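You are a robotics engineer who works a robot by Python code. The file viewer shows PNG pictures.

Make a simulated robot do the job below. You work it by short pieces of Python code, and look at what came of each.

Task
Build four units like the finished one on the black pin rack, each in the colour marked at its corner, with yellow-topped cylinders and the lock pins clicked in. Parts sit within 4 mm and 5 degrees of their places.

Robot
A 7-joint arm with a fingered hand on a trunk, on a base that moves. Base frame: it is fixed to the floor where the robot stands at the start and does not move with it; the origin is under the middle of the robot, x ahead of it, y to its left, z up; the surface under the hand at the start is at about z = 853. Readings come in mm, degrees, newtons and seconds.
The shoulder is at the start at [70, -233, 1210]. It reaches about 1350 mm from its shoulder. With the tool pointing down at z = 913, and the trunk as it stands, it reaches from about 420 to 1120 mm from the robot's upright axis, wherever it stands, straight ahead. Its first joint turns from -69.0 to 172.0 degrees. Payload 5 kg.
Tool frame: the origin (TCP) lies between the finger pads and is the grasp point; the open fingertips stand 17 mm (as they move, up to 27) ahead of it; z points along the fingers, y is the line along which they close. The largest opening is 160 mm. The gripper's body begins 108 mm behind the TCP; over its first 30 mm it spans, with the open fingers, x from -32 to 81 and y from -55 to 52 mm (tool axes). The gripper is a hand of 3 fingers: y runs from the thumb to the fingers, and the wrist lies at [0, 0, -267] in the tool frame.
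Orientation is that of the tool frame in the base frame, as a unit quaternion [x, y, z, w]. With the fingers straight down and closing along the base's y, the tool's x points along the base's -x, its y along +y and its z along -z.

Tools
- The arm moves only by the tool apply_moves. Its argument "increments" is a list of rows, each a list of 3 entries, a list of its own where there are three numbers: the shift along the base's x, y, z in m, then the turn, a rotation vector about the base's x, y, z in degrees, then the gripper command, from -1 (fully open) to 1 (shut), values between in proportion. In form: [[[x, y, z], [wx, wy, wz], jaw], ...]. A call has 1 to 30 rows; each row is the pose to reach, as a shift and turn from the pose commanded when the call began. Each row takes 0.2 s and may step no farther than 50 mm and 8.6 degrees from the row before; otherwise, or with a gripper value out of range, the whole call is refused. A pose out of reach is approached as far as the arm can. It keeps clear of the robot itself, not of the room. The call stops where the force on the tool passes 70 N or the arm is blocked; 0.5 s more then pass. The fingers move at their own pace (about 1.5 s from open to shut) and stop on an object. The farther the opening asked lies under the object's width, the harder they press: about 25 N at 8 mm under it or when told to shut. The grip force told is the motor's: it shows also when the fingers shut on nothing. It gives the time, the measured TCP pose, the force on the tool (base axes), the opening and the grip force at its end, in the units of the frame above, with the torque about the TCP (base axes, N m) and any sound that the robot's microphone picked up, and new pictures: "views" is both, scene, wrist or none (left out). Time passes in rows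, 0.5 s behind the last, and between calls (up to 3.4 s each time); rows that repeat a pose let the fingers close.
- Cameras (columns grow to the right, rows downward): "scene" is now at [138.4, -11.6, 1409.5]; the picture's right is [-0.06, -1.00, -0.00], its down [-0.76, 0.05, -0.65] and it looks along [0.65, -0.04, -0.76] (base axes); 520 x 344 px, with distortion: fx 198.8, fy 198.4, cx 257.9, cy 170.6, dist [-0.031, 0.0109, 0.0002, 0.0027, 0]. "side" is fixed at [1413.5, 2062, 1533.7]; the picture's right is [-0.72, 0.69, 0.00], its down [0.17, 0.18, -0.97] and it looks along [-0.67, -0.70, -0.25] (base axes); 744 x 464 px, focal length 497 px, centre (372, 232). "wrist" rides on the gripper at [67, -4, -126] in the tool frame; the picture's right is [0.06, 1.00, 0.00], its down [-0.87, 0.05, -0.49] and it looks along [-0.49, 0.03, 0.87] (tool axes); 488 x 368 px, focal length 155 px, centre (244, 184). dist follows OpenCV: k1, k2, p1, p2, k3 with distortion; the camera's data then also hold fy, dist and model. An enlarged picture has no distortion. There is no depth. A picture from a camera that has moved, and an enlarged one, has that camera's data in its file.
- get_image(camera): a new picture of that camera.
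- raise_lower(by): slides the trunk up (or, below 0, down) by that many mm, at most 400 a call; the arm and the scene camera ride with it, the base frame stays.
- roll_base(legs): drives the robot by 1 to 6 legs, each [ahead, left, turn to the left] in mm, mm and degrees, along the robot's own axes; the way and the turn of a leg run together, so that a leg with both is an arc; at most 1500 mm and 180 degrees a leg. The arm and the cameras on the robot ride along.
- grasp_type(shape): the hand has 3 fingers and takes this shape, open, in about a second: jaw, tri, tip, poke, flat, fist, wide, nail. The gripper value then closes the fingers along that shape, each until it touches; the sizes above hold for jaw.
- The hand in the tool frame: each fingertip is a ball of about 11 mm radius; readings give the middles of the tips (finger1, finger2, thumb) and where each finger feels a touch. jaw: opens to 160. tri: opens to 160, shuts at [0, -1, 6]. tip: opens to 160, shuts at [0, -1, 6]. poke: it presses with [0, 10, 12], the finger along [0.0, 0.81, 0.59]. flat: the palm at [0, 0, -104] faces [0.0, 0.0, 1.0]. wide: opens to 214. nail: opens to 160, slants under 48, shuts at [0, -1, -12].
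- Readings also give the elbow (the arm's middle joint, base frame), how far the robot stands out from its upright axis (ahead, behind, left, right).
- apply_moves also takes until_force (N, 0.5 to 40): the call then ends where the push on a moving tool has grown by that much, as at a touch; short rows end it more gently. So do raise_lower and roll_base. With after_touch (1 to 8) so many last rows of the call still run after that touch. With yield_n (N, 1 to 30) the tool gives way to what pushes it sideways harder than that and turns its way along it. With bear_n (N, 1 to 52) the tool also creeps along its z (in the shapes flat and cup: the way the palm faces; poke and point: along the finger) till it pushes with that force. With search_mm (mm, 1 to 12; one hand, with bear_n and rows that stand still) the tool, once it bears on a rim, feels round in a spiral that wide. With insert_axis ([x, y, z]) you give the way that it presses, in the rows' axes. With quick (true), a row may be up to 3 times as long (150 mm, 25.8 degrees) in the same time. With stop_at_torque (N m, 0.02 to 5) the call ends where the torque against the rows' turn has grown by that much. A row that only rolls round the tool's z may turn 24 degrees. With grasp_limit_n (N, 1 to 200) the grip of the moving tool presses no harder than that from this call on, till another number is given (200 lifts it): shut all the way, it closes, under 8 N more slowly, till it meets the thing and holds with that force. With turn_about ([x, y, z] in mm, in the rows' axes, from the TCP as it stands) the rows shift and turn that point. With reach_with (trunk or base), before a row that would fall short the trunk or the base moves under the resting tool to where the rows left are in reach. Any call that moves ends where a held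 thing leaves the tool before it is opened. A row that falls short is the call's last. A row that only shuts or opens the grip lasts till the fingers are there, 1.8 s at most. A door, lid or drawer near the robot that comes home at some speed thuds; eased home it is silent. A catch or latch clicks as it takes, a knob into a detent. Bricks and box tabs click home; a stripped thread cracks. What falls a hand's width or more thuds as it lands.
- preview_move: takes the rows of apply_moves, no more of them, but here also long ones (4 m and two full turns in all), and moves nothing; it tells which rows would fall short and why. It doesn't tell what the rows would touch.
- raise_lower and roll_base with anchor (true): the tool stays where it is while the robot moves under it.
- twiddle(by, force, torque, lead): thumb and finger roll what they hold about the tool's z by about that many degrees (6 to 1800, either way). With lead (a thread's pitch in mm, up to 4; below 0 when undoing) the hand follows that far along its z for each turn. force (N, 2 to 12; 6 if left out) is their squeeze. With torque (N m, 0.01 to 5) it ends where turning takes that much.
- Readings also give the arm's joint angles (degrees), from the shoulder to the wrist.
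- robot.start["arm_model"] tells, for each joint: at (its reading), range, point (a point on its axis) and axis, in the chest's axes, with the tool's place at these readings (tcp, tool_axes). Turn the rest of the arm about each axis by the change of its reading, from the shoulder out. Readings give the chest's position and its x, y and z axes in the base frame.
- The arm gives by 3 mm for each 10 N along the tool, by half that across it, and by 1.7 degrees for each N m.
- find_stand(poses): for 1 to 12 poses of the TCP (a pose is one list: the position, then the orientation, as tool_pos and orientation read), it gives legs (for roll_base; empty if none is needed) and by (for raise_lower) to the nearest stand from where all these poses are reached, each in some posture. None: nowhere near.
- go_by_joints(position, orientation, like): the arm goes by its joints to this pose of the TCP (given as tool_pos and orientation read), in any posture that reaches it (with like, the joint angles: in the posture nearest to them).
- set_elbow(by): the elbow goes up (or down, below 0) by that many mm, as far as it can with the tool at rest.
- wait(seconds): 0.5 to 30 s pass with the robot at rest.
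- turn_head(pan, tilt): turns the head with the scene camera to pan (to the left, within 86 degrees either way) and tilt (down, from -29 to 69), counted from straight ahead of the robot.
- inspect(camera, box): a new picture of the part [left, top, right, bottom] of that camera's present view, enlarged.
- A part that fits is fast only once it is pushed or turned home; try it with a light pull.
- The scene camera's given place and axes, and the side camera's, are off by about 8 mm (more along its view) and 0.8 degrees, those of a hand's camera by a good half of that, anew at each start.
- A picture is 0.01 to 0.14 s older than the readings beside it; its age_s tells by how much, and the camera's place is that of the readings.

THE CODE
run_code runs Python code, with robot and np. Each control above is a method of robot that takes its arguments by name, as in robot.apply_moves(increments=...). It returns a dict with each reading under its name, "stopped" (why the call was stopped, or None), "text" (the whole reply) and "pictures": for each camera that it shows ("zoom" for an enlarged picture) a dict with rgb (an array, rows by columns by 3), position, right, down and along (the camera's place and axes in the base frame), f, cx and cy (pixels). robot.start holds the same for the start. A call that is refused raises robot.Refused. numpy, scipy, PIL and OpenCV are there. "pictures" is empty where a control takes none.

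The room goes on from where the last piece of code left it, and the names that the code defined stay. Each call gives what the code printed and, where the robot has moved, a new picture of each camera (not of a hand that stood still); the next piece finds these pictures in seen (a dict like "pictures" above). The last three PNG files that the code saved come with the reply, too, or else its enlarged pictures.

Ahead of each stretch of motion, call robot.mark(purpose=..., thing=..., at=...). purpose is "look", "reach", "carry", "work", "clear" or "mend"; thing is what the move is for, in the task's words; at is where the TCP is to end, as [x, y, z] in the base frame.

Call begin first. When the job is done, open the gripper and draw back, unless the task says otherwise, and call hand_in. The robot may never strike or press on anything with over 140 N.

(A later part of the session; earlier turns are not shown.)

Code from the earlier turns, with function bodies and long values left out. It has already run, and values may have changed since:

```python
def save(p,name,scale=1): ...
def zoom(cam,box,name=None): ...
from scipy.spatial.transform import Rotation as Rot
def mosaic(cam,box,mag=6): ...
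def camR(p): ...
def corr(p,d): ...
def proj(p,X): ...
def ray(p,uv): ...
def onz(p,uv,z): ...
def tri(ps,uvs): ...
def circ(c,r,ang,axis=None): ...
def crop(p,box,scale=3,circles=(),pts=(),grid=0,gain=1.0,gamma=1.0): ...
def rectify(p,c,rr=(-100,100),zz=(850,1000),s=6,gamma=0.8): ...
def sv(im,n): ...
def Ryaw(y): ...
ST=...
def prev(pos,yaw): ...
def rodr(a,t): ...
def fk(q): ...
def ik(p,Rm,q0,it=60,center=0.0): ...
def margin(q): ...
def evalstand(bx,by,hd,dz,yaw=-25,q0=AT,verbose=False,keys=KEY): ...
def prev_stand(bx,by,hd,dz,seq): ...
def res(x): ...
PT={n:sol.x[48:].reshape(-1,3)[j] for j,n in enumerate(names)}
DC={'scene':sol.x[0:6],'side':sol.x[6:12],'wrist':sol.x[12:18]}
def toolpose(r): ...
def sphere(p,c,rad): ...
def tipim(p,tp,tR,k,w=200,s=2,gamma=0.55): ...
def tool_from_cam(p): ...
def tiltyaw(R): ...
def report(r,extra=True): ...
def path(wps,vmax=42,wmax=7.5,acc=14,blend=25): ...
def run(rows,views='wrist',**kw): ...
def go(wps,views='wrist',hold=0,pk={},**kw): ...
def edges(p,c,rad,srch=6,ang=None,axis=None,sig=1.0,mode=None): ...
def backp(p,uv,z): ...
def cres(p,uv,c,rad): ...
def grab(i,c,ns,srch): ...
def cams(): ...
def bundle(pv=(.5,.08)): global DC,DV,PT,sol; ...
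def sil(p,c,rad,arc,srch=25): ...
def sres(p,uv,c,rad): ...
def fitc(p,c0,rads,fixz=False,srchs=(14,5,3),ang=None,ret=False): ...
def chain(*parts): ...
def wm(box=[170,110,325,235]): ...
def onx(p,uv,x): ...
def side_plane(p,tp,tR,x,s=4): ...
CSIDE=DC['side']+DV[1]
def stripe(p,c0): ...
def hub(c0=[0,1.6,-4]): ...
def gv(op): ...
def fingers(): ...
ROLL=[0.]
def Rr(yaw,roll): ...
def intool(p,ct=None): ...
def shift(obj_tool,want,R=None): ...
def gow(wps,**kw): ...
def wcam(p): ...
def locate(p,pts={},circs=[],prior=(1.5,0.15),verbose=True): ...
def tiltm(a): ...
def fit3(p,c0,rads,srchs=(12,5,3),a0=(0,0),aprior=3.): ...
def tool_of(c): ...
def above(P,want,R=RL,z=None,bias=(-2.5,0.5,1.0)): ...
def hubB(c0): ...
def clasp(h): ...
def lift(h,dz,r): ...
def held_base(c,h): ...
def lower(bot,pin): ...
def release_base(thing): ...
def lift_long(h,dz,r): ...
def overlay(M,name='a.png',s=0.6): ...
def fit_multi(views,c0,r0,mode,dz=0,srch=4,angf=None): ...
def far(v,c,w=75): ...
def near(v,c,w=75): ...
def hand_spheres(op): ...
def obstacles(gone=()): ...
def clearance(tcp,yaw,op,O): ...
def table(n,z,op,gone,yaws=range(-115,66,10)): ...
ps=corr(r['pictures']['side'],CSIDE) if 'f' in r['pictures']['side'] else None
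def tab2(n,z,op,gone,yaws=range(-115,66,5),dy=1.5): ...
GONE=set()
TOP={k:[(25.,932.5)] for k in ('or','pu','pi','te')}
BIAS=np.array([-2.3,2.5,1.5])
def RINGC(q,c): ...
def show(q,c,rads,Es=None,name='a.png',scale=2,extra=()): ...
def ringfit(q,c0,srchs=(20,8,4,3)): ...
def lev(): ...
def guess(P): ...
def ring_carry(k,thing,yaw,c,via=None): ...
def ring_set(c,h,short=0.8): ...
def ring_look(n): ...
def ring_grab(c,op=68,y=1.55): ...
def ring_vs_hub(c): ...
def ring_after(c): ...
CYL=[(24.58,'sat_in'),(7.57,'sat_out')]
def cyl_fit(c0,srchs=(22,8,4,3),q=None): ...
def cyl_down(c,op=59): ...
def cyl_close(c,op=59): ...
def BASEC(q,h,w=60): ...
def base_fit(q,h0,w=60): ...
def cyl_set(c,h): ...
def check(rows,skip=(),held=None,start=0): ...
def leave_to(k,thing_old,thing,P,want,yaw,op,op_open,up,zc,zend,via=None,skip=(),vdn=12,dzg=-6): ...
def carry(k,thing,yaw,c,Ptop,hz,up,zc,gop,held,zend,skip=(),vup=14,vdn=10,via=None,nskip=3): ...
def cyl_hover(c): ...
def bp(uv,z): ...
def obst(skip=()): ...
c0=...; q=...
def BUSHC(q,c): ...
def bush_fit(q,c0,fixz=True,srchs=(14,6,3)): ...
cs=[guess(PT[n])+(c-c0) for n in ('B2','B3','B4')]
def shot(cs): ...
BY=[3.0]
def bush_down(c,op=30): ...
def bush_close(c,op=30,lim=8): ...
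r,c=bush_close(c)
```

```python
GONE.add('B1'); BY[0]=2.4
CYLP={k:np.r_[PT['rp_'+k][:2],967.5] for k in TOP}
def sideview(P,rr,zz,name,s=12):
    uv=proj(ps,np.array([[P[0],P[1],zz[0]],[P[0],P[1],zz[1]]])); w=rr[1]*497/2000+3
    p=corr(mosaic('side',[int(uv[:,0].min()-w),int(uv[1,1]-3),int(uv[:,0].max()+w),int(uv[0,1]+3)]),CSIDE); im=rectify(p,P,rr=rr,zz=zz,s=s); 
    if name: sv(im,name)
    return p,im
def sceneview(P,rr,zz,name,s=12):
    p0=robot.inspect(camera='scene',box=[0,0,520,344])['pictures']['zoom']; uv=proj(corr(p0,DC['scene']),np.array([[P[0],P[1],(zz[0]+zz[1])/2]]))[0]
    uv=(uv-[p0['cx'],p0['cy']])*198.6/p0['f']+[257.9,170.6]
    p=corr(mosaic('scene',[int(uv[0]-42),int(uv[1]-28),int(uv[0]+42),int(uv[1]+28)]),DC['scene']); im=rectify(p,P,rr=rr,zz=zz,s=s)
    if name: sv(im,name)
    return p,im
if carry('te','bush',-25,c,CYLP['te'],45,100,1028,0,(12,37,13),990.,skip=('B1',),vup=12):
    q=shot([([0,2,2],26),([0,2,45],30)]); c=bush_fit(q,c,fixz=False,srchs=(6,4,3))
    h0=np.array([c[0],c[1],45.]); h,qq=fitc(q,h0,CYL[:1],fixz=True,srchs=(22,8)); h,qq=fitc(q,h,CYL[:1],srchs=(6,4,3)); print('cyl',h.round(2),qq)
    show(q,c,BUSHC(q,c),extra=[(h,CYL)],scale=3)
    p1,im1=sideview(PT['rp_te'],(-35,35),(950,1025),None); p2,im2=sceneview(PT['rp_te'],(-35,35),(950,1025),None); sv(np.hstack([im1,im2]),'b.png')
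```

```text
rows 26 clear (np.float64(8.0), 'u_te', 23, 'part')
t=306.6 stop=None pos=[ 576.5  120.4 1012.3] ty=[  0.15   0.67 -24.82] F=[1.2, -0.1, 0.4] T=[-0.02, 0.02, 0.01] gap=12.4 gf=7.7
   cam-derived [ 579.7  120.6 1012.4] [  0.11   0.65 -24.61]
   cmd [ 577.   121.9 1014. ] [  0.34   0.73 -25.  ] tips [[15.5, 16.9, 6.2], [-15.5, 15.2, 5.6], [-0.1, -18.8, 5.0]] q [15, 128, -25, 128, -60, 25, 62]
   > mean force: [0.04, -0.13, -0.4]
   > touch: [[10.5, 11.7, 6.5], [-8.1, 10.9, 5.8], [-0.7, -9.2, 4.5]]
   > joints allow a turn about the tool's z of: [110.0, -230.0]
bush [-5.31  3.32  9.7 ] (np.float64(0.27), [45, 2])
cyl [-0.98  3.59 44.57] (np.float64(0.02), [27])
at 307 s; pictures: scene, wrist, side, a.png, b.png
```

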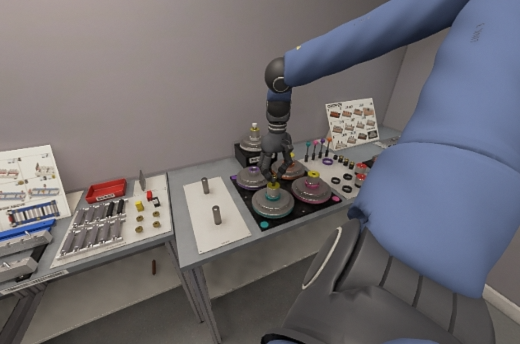

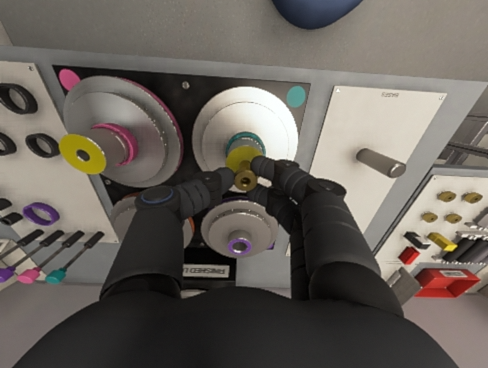

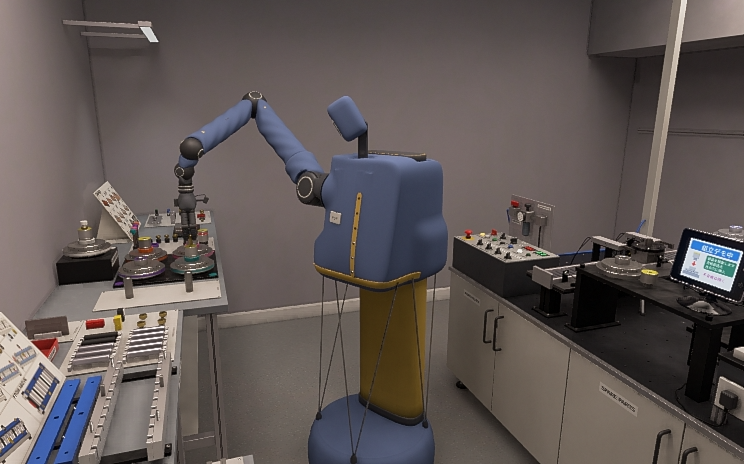

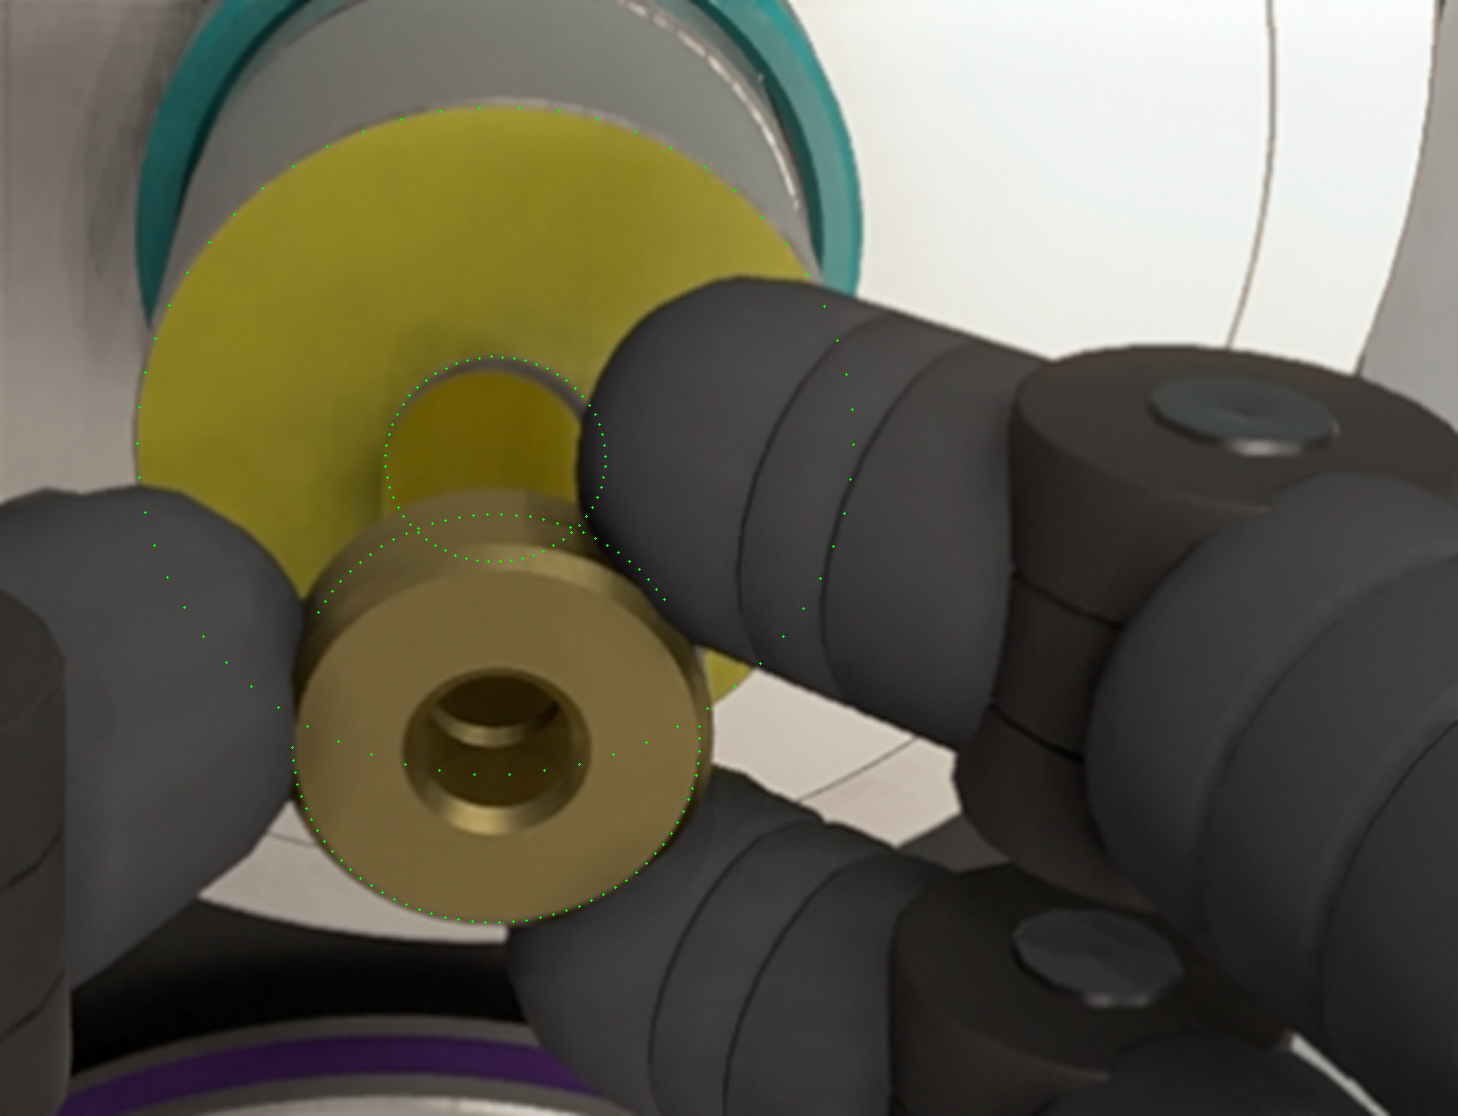

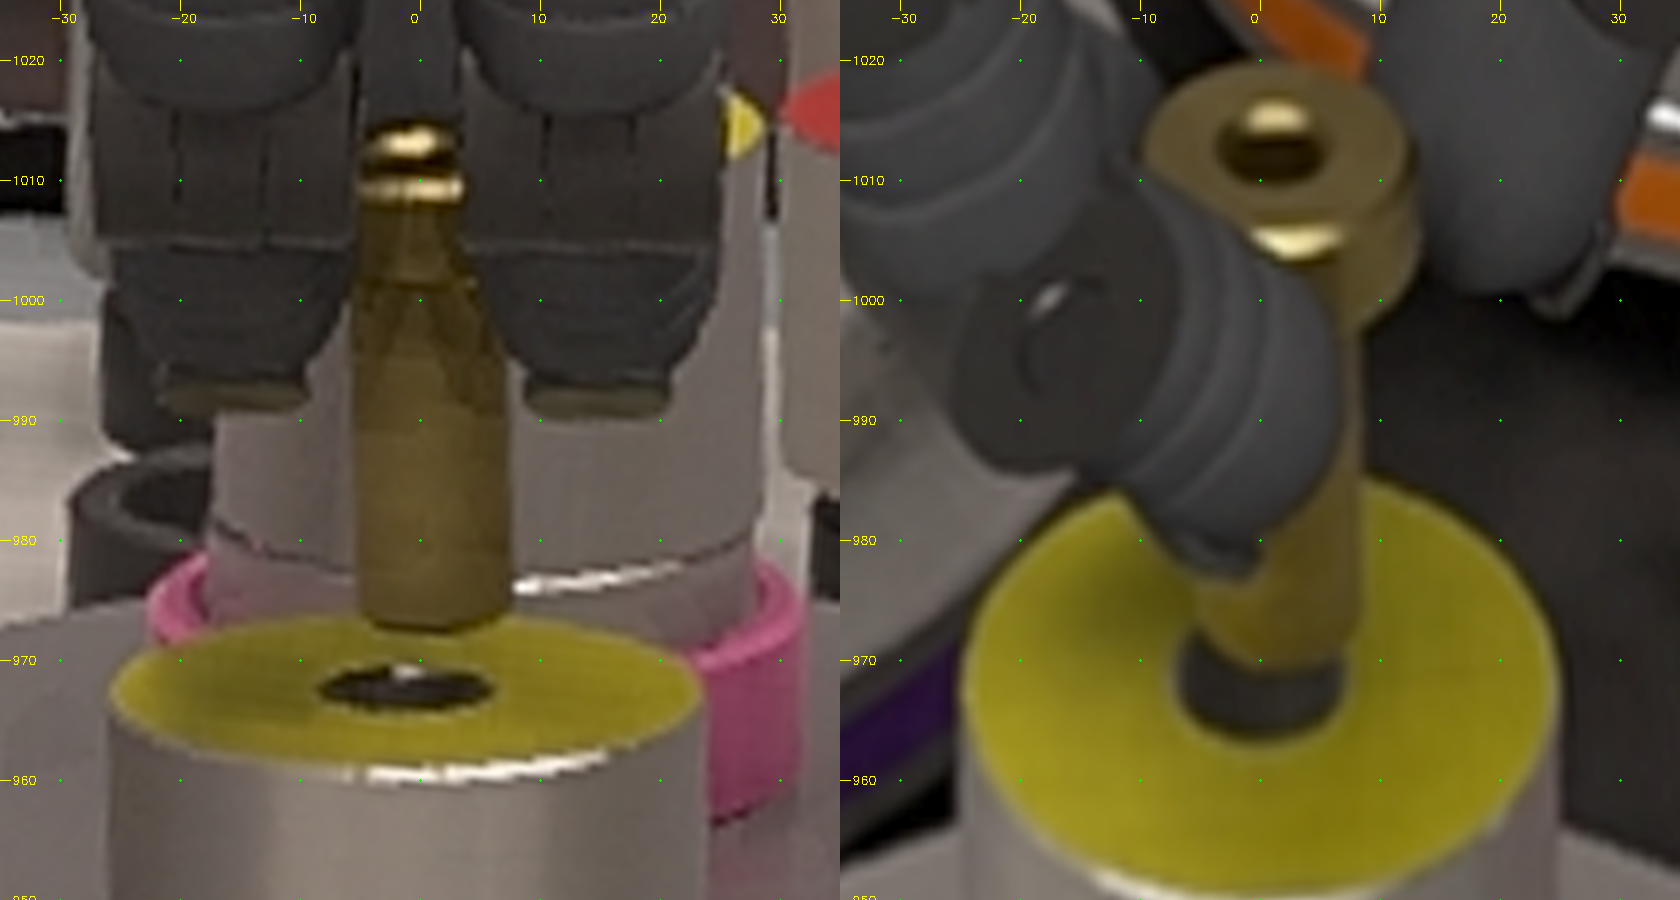

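```python
def evec(p,P): d=np.array(P[:2])-p['position'][:2]; d/=np.linalg.norm(d); return np.array([d[1],-d[0]])
def solve2(P,a,b): return np.linalg.solve(np.array([evec(p1,P),evec(p2,P)]),np.array([a,b],float))
def aligned(t,lean,L):
    "TCP and orientation that bring the tip (offset t, L under the TCP, lean = tip minus head per unit length) over the hole, upright"
    w=np.array([-lean[1],lean[0],0.]); dR=Rot.from_rotvec(w); r_=np.array([0,0,-L]); mv=dR.apply(r_)-r_
    return ST['pos']-np.r_[t,0]-mv, dR*ST['R']
P=PT['rp_te']; t=solve2(P,2.4,1.85); hd=solve2(P,0.7,1.45); lean=(t-hd)/38; print(t,hd,np.degrees(lean))
Pn,Rn=aligned(t,lean*0.85,39); z=ST['pos'][2]
r=go([([Pn[0],Pn[1],z-3],Rn,0,1.5),([Pn[0],Pn[1],z-11],Rn,0,2),([Pn[0],Pn[1],z-25.5],Rn,0,4)],until_force=2.5,pk=dict(blend=1))
ST['R']=Rn
p1,im1=sideview(P,(-35,35),(950,1025),None); p2,im2=sceneview(P,(-35,35),(950,1025),None); sv(np.hstack([im1,im2]),'b.png')
```

```text
[-2.48434524  0.29680855] [-1.14469737 -0.89215544] [-2.01989918  1.79270049]
t=310.3 stop=stopped in row 16: the force on the tool changed by as much as was asked; the commanded pose now lies on the row's line, as far along as the tool got pos=[578.1 123.1 998.8] ty=[  2.08  -0.69 -24.71] F=[0.9, 0.1, -0.8] T=[0.02, 0.03, -0.01] gap=12.6 gf=8.6
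   cam-derived [579.3 122.6 997.2] [  1.9   -0.8  -24.72]
   cmd [578.1 123.1 998.8] [  2.08  -0.69 -24.71] tips [[14.5, 17.6, 6.8], [-15.5, 15.2, 5.6], [0.4, -18.3, 4.1]] q [15, 127, -26, 130, -60, 20, 63]
   > touch: [[10.0, 11.4, 6.2], [-7.7, 10.6, 6.0], [-1.1, -8.1, 4.8]]
   > joints allow a turn about the tool's z of: [110.0, -240.0]
   > stopped in row 16: the force on the tool changed by as much as was asked; the commanded pose now lies on the row's line, as far along as the tool got
at 310 s; pictures: scene, wrist, side, b.png
```

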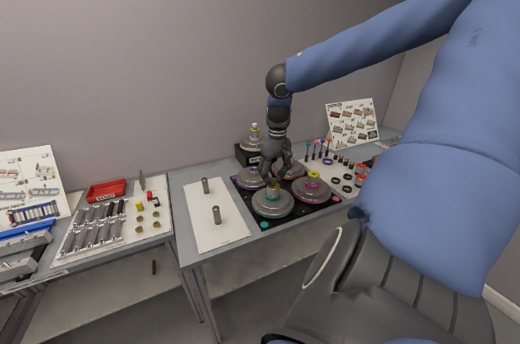

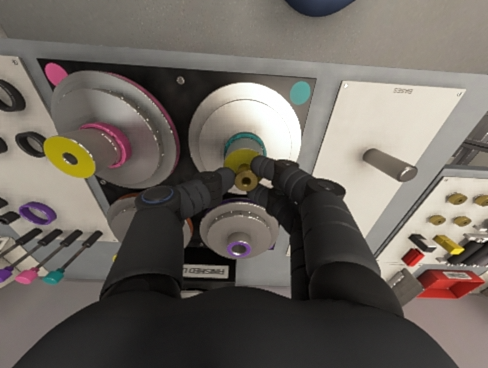

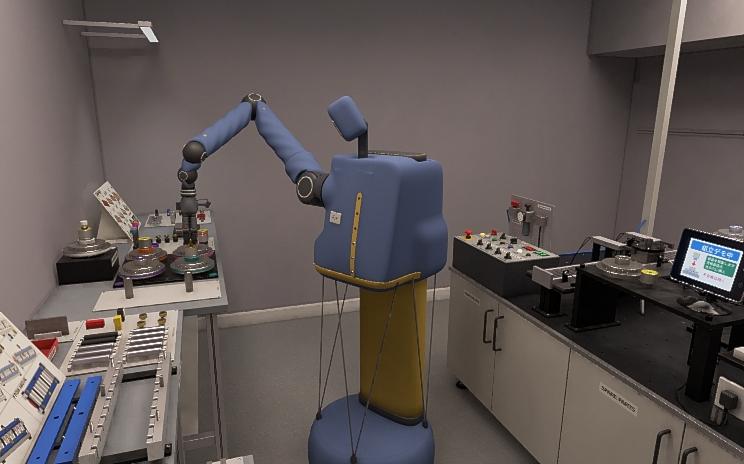

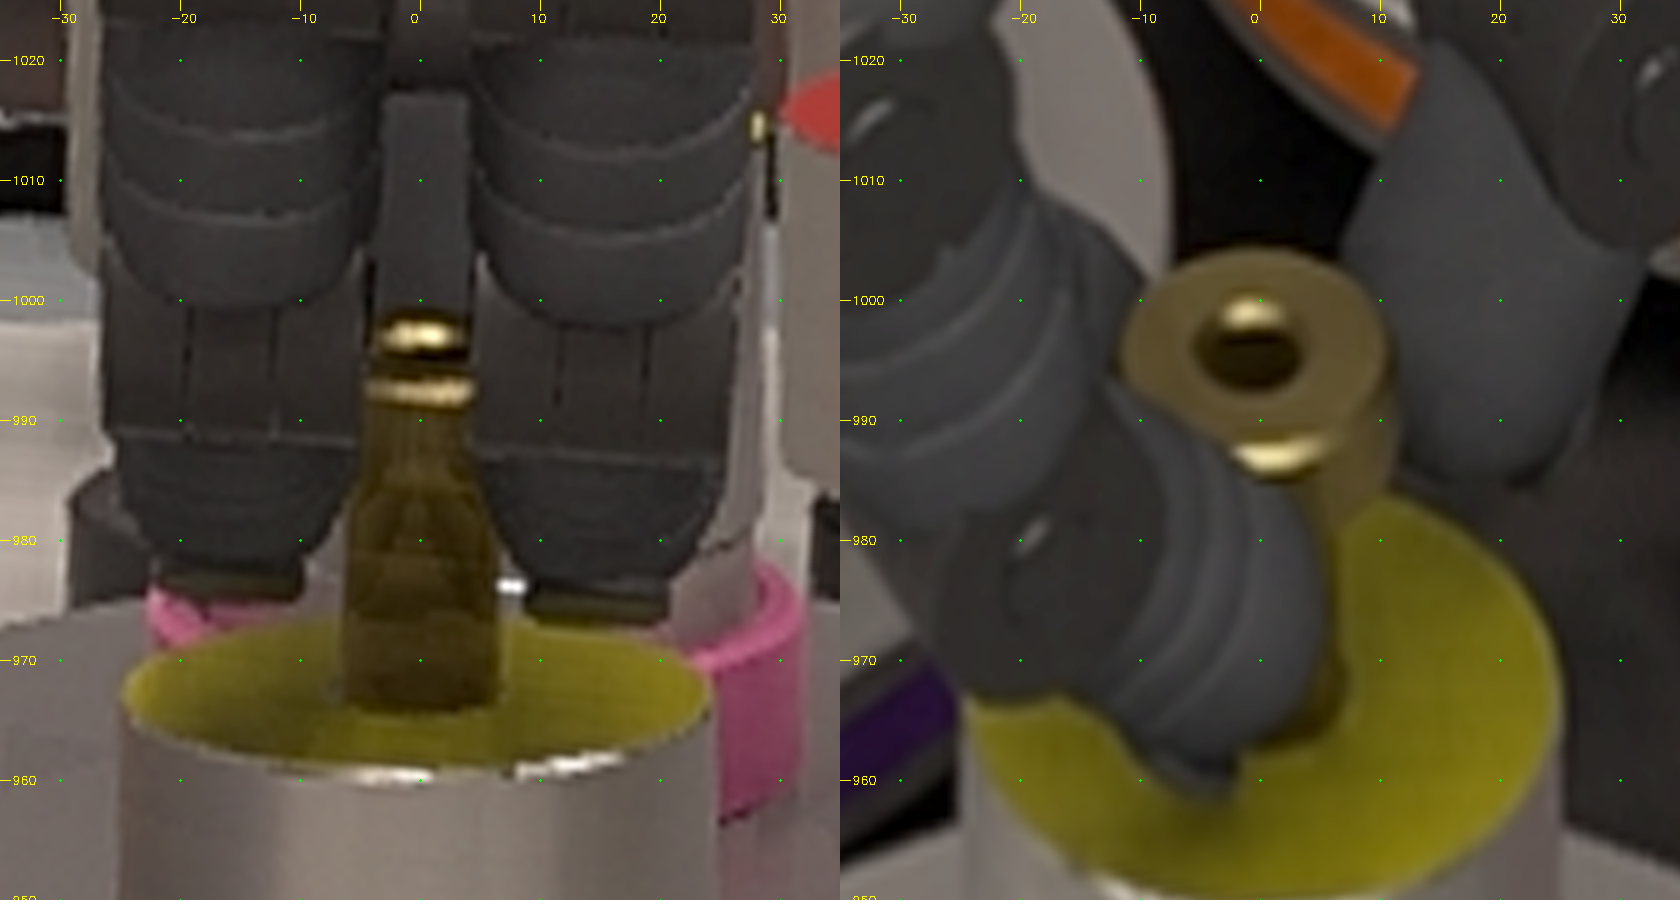

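```python
Rc=ST['R']; r=go([(ST['pos']+[0,0,-8],Rc,0,3)],until_force=4); ST['R']=Rc
p1,im1=sideview(P,(-35,35),(950,1025),None)
if not r['stopped']:
    robot.mark(purpose='clear',thing='bush',at=(ST['pos']+[0,0,25]).tolist())
    run(chain(('grip',30)))
p1,im2=sideview(P,(-35,35),(950,1025),None); sv(np.hstack([im1,im2]),'b.png')
```

```text
t=311.3 stop=None pos=[578.8 122.7 989.8] ty=[  2.08  -0.69 -24.71] F=[-0.6, -0.8, 0.8] T=[0.03, 0.03, 0.02] gap=12.7 gf=7.8
   cam-derived [579.3 122.1 990. ] [  1.98  -0.76 -24.77]
   cmd [578.1 123.1 990.8] [  2.05  -0.8  -24.99] tips [[14.5, 17.6, 6.8], [-15.5, 15.2, 5.6], [0.4, -18.3, 4.1]] q [15, 127, -26, 130, -60, 20, 63]
   > touch: [[10.5, 10.7, 5.7], [-8.4, 11.4, 6.6], [-1.4, -8.5, 4.2]]
   > joints allow a turn about the tool's z of: [110.0, -240.0]
t=312.4 stop=None pos=[577.3 121.7 989.2] ty=[  2.08  -0.69 -24.71] F=[0.0, 0.2, 0.7] T=[0.0, 0.01, 0.0] gap=28.8 gf=0.0
   cam-derived [579.6 122.  989.6] [  1.94  -0.73 -24.78]
   cmd [578.1 123.1 990.8] [  2.05  -0.8  -24.99] tips [[15.0, 25.9, 6.7], [-15.5, 25.2, 7.4], [0.1, -25.3, 5.7]] q [15, 127, -26, 130, -60, 20, 64]
   > mean force: [0.13, 0.16, 0.02]
   > joints allow a turn about the tool's z of: [110.0, -240.0]
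at 312 s; pictures: scene, wrist, side, b.png
```

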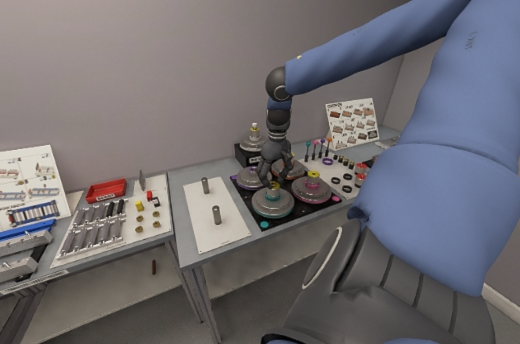

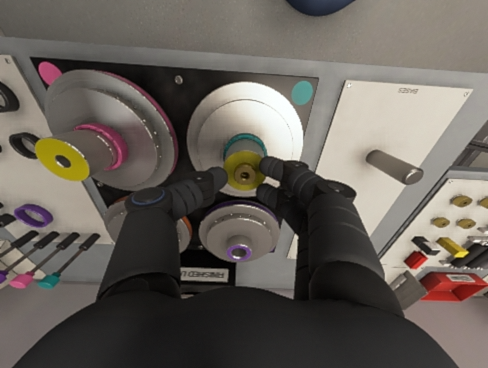

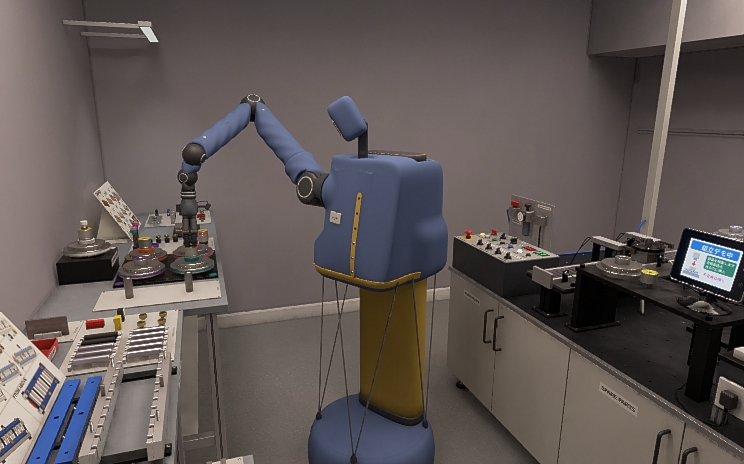

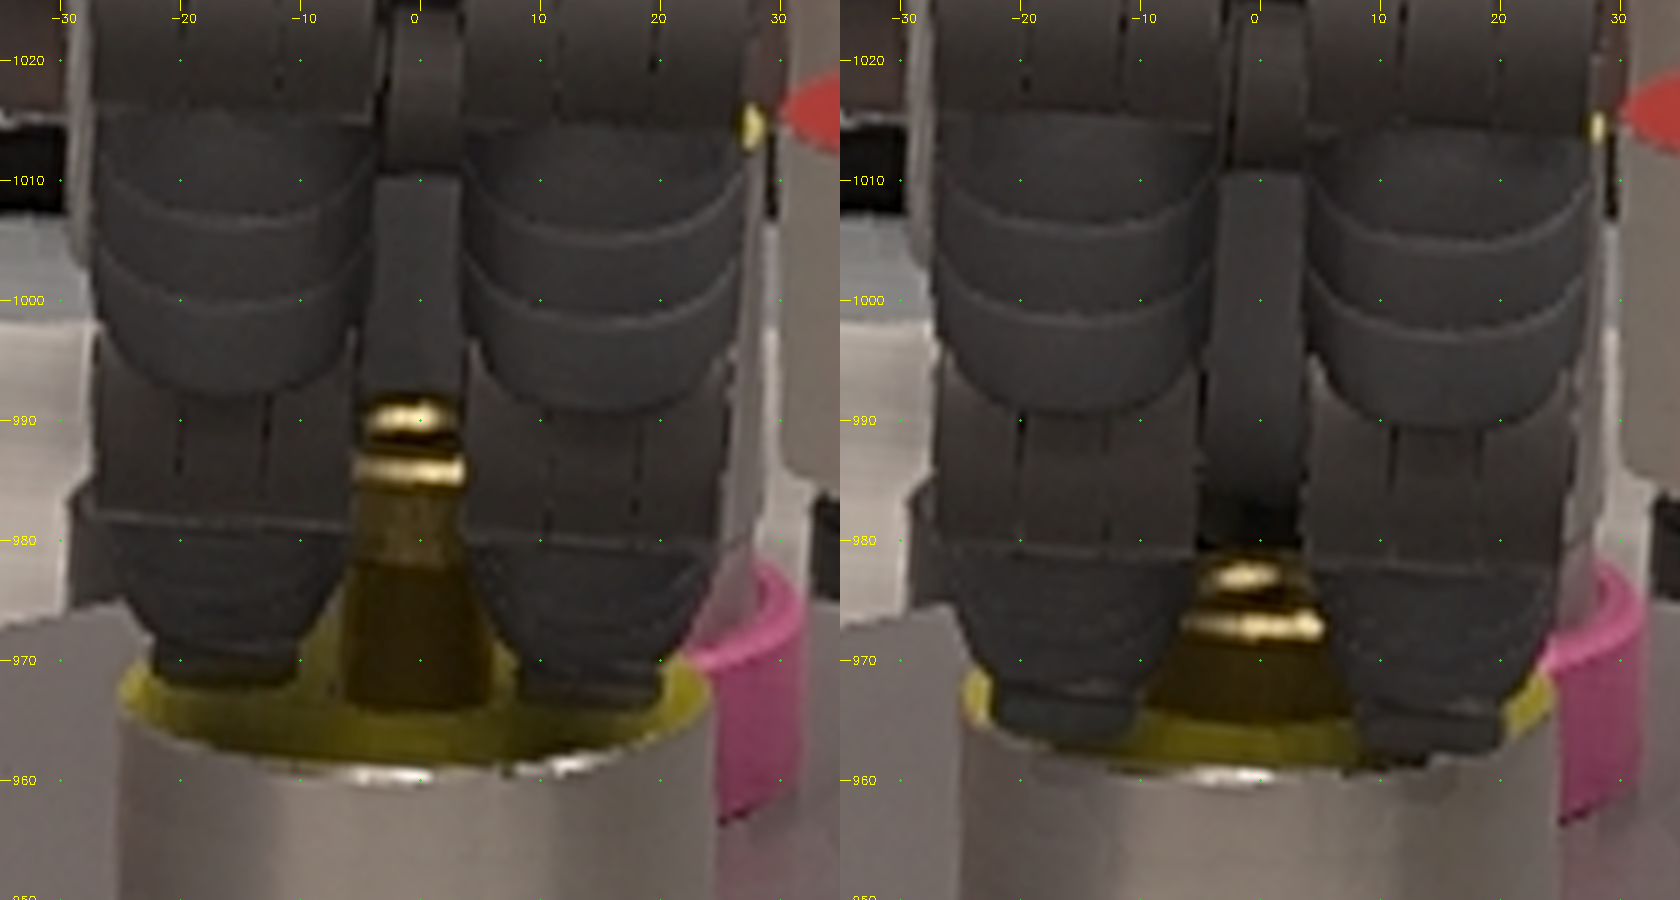

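```python
TOP['te'].append((12,975.6))
def leave_to(k,thing_old,thing,P,want,yaw,op,op_open,up,zc,zend,via=None,skip=(),vdn=12,dzg=-6,drop=18,back=40):
    "let go, rise, and go to the hover over the next part"
    R=Rr(yaw,ROLL[0]); H=above(P,want,R=Ryaw(yaw),bias=BIAS); p0=ST['pos'].copy(); u=(H-p0)[:2]; u/=np.linalg.norm(u)
    wps=[(p0+[0,0,up],ST['R'],op_open,25),(np.r_[p0[:2]+u*40,zc],ST['R'],op_open)]+([] if via is None else [(via,R,op)])+[(np.r_[H[:2]-u*back,max(zend,H[2]+25)],R,op),(H+[0,0,drop],R,op,24),(H,R,op,vdn)]
    rows=chain(('grip',op_open),wps,('hold',2))
    if check(rows,skip=('rp_'+k,'u_'+k)+tuple(skip))>4 and check(rows,skip=tuple(skip),start=3)>2:
        if abs(ST['g']-gv(op_open))>0.01:
            robot.mark(purpose='clear',thing=thing_old,at=(p0+[0,0,up]).tolist()); run(chain(('grip',op_open)),views='none')
        robot.mark(purpose='reach',thing=thing,at=(np.r_[H[:2],P[2]+dzg]).tolist())
        run(chain(wps,('hold',2))); return True
def bush_look(n):
    c0=guess(PT[n]); q=shot([(c0,30)]); c=bush_fit(q,c0,srchs=(20,8,3)); c=bush_fit(q,c,fixz=False,srchs=(4,3)); show(q,c,BUSHC(q,c)+[(5.2,''),(11,'')],scale=2); return c
if leave_to('te','bush','bush',PT['B2'],[0,2.4,28],-26,30,30,25,1020,985,dzg=2): c=bush_look('B2')
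```

```text
rows 23 clear (np.float64(16.0), 'B2', 20, 'hand')
rows 23 clear (np.float64(16.0), 'B2', 20, 'hand')
t=317.6 stop=None pos=[ 503.8 -431.2  920.2] ty=[ -0.02   0.95 -25.9 ] F=[0.7, 0.4, -0.3] T=[0.01, -0.02, -0.02] gap=28.8 gf=0.0
   cam-derived [ 505.5 -432.6  918.9] [ -0.01   0.74 -25.97]
   cmd [ 503.9 -430.4  921.3] [  0.35   0.72 -26.  ] tips [[14.9, 26.4, 7.4], [-15.5, 25.2, 7.4], [0.0, -27.7, 5.3]] q [-6, 113, -49, 56, -52, 49, 6]
   > mean force: [0.02, -0.37, -0.3]
   > joints allow a turn about the tool's z of: [190.0, -280.0]
bush [-2.02  3.43 28.  ] (np.float64(0.74), [48, 31])
bush [-1.12  3.33 25.93] (np.float64(0.25), [48, 31])
at 318 s; pictures: scene, wrist, side, a.png
```

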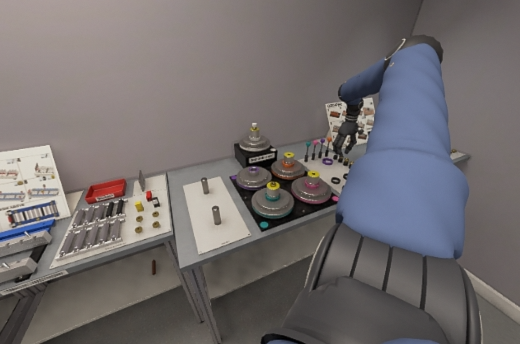

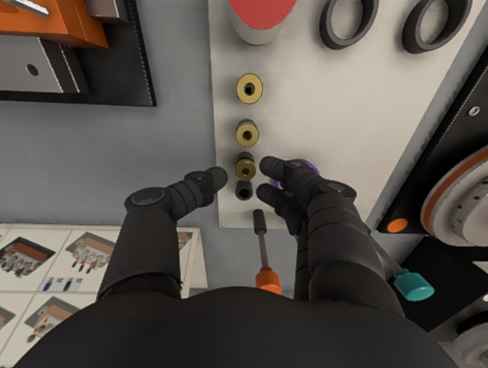

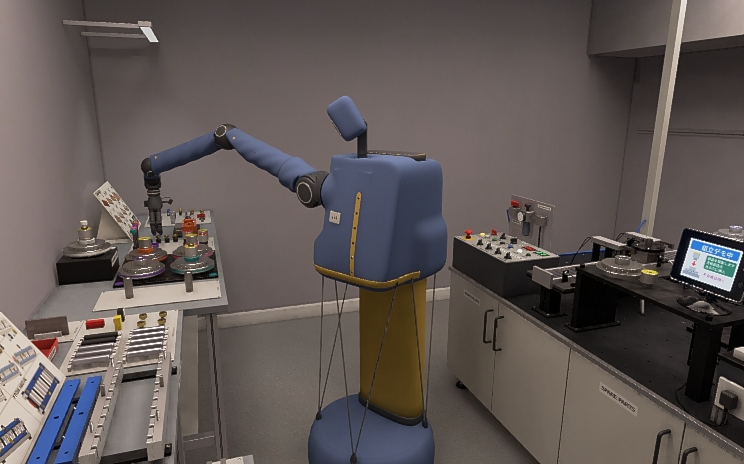

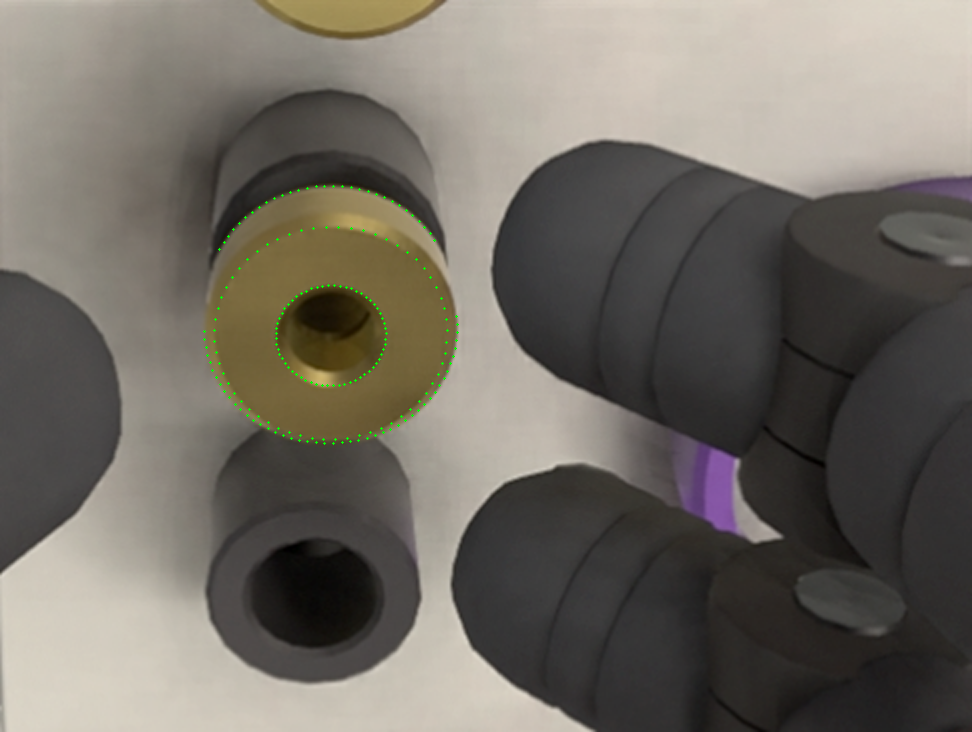

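```python
c=bush_down(c)
r,c=bush_close(c)
def twoviews(k,rr=(-35,35),zz=(950,1025),s=12,name='b.png'):
    global p1,p2
    p1,im1=sideview(PT['rp_'+k],rr,zz,None,s); p2,im2=sceneview(PT['rp_'+k],rr,zz,None,s); sv(np.hstack([im1,im2]),name)
def bush_hover(k):
    q=shot([([0,2,2],26),([0,2,45],30)])
    h0=np.array([0,2.4,45.]); h,qq=fitc(q,h0,CYL[:1],fixz=True,srchs=(22,8)); h,qq=fitc(q,h,CYL[:1],srchs=(6,4,3)); print('cyl',h.round(2),qq)
    show(q,h,CYL,scale=2); twoviews(k); return q,h
if 10<r['finger_gap']<16:
    GONE.add('B2')
    if carry('or','bush',-26,c,CYLP['or'],46,100,1028,0,(12,39,13),990.,skip=('B2',),vup=12): q,h=bush_hover('or')
```

```text
t=318.6 stop=None pos=[ 506.6 -431.4  896.8] ty=[ -0.02   0.95 -25.9 ] F=[0.8, -0.1, 0.1] T=[0.01, -0.04, 0.0] gap=28.8 gf=0.0
   cam-derived [ 507.8 -430.9  896.4] [ -0.09   0.77 -25.87]
   cmd [ 505.4 -430.1  897.5] [  0.35   0.72 -26.  ] tips [[14.9, 26.4, 7.4], [-15.5, 25.2, 7.4], [0.0, -27.7, 5.3]] q [-6, 112, -48, 56, -52, 48, 6]
   > joints allow a turn about the tool's z of: [190.0, -280.0]
bush [0.81 2.61 2.2 ] (np.float64(0.31), [43, 31])
bush [0.57 2.6  2.72] (np.float64(0.27), [43, 31])
t=319.9 stop=None pos=[ 505.  -431.   895.6] ty=[ -0.02   0.95 -25.9 ] F=[0.1, -0.2, -0.4] T=[0.0, -0.01, 0.04] gap=14.4 gf=8.3
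   cam-derived [ 506.4 -431.   894.4] [ -0.07   0.65 -25.87]
   cmd [ 505.  -429.6  896.8] [  0.35   0.72 -26.  ] tips [[15.2, 15.7, 6.1], [-15.4, 17.4, 5.4], [-1.0, -19.5, 4.8]] q [-6, 112, -48, 56, -52, 47, 6]
   > touch: [[9.6, 10.5, 6.6], [-8.1, 10.8, 6.3], [-1.1, -10.3, 4.2]]
   > joints allow a turn about the tool's z of: [190.0, -280.0]
bush [-0.51  2.2   2.  ] (np.float64(0.3), [44, 23])
bush [-0.48  2.19  1.95] (np.float64(0.26), [44, 23])
rows 20 clear (np.float64(7.0), 'u_or', 17, 'part')
t=324.6 stop=None pos=[ 670.2 -136.4 1015.7] ty=[ -0.02   0.95 -25.9 ] F=[0.1, 0.5, -1.1] T=[-0.04, 0.02, 0.0] gap=13.3 gf=8.2
   cam-derived [ 672.1 -137.5 1014.8] [  0.06   0.7  -25.95]
   cmd [ 670.2 -135.  1015. ] [  0.35   0.72 -26.  ] tips [[14.6, 16.2, 5.6], [-15.4, 17.4, 5.4], [-0.1, -18.1, 5.7]] q [0, 125, -28, 91, -61, 35, 34]
   > mean force: [-0.2, -0.04, -0.72]
   > touch: [[9.2, 11.3, 6.0], [-8.2, 11.3, 5.7], [-0.4, -9.1, 4.9]]
   > joints allow a turn about the tool's z of: [140.0, -230.0]
cyl [-1.56  4.72 46.14] (np.float64(0.08), [28])
at 325 s; pictures: scene, wrist, side, a.png, b.png
```

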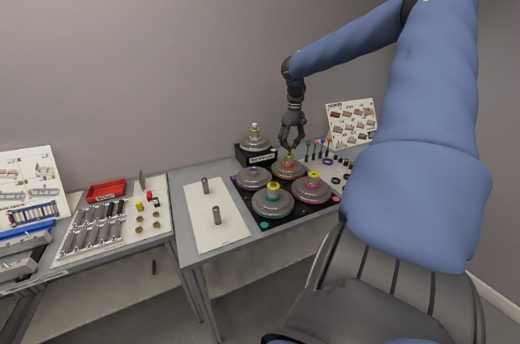

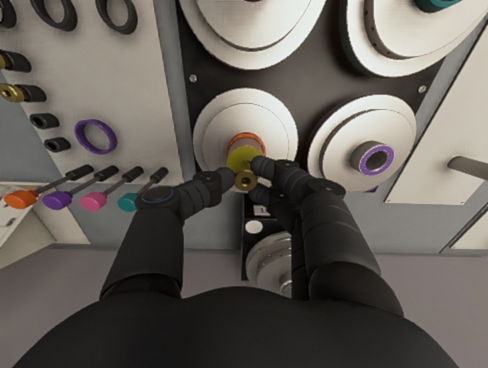

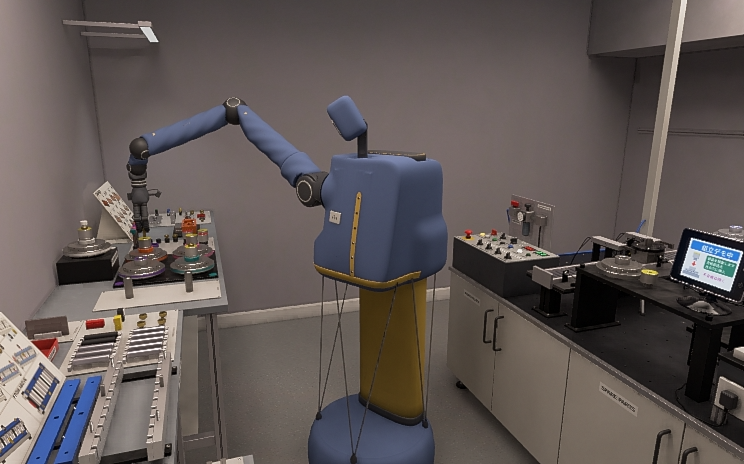

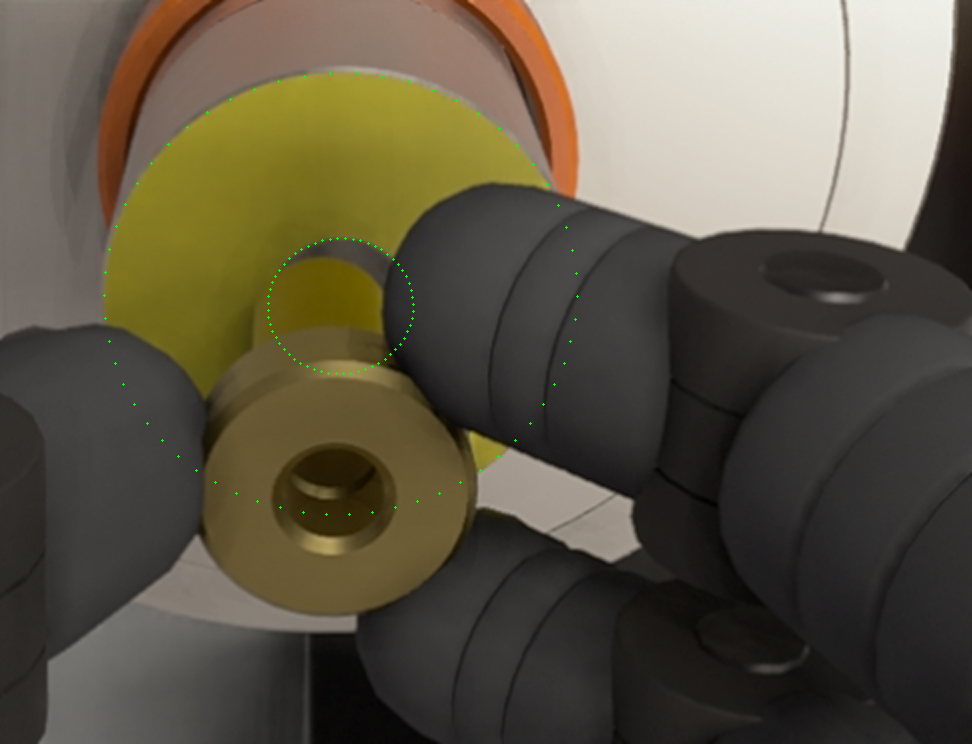

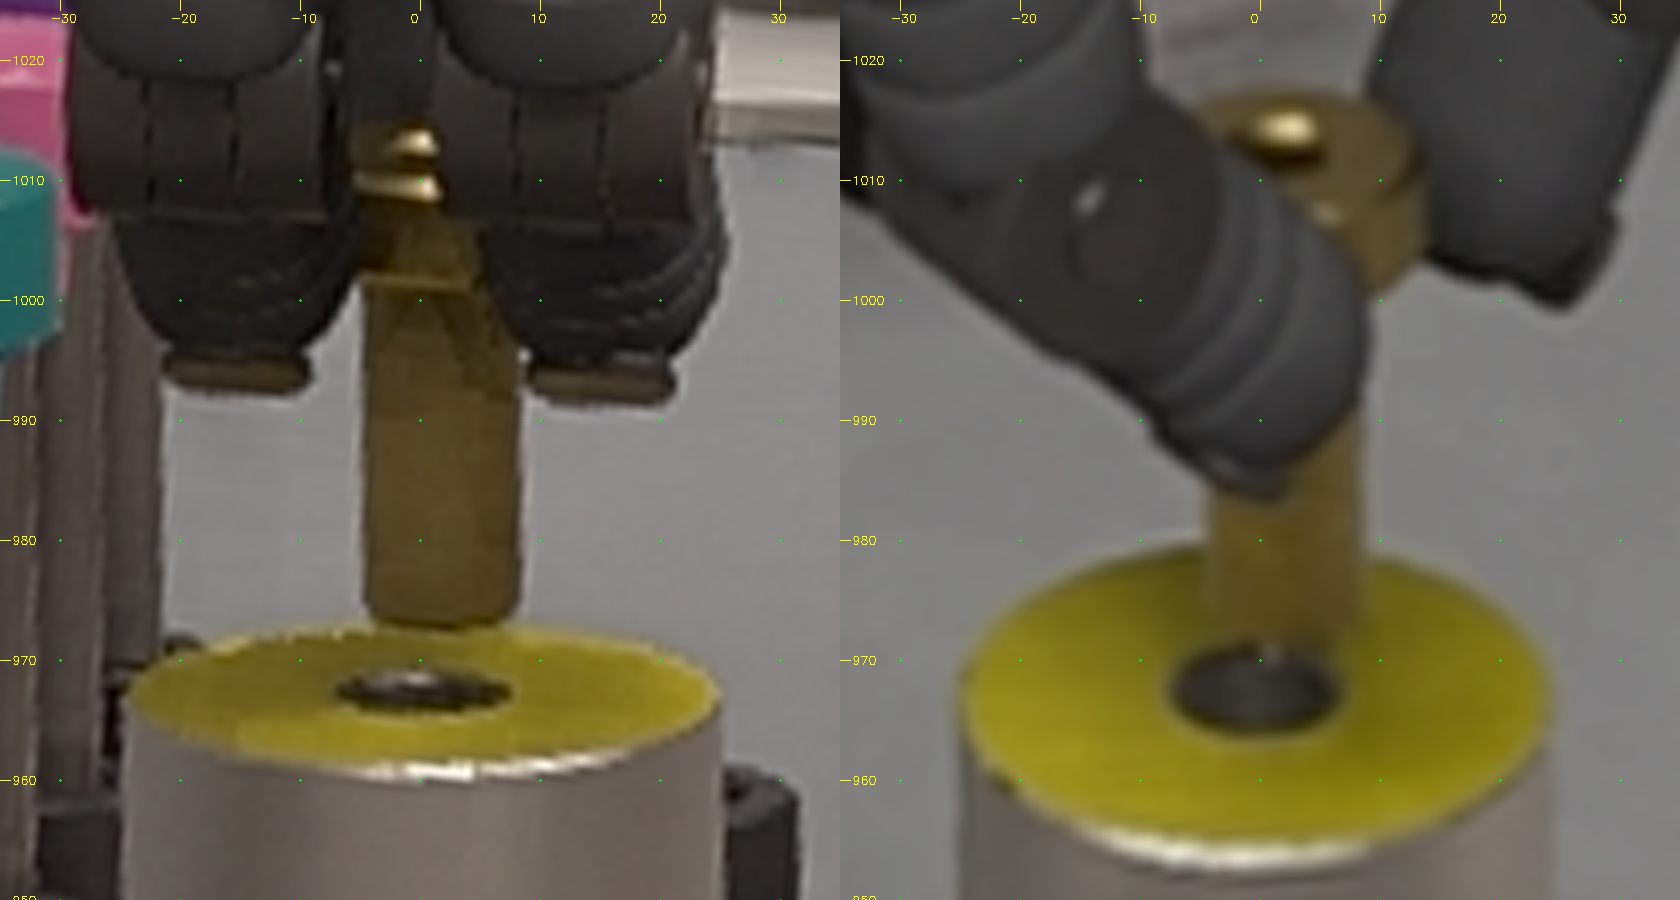

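```python
def bush_set(k,ts,ls,dz=26):
    P=PT['rp_'+k]; t=solve2(P,*ts); lean=solve2(P,*ls)/38; print(t.round(2),lev().inv().apply(np.r_[t,0]).round(2),np.degrees(lean).round(2))
    Pn,Rn=aligned(t,lean*0.85,39); z=ST['pos'][2]
    rows=chain([([Pn[0],Pn[1],z-3],Rn,0,2.5)],[([Pn[0],Pn[1],z-11],Rn,0,2.5),([Pn[0],Pn[1],z-dz],Rn,0,4.5)])
    r=run(rows,until_force=4); ST['R']=Rn
    if not r['stopped']:
        robot.mark(purpose='clear',thing='bush',at=(ST['pos']+[0,0,25]).tolist()); run(chain(('grip',30)))
    twoviews(k); return r
r=bush_set('or',(1.6,2.4),(0.5,-0.15))
```

```text
[-2.09 -1.19] [ 1.36 -1.98 -0.  ] [-0.41  1.13]
t=326.5 stop=stopped in row 7: the force on the tool changed by as much as was asked; the commanded pose now lies on the row's line, as far along as the tool got pos=[ 672.8 -134.4 1008.3] ty=[  0.48  -0.46 -26.01] F=[0.4, 0.8, 0.0] T=[-0.03, -0.05, 0.02] gap=13.5 gf=8.0
   cam-derived [ 673.8 -135.8 1006.4] [  0.46  -0.59 -25.99]
   cmd [ 672.8 -134.4 1008.3] [  0.48  -0.46 -26.01] tips [[14.6, 16.2, 5.6], [-15.2, 16.2, 5.7], [-0.1, -18.1, 4.2]] q [0, 124, -28, 92, -60, 32, 35]
   > touch: [[9.0, 10.8, 6.2], [-8.0, 12.2, 5.8], [-1.9, -9.7, 5.1]]
   > joints allow a turn about the tool's z of: [140.0, -230.0]
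   > stopped in row 7: the force on the tool changed by as much as was asked; the commanded pose now lies on the row's line, as far along as the tool got
at 327 s; pictures: scene, wrist, side, b.png
```

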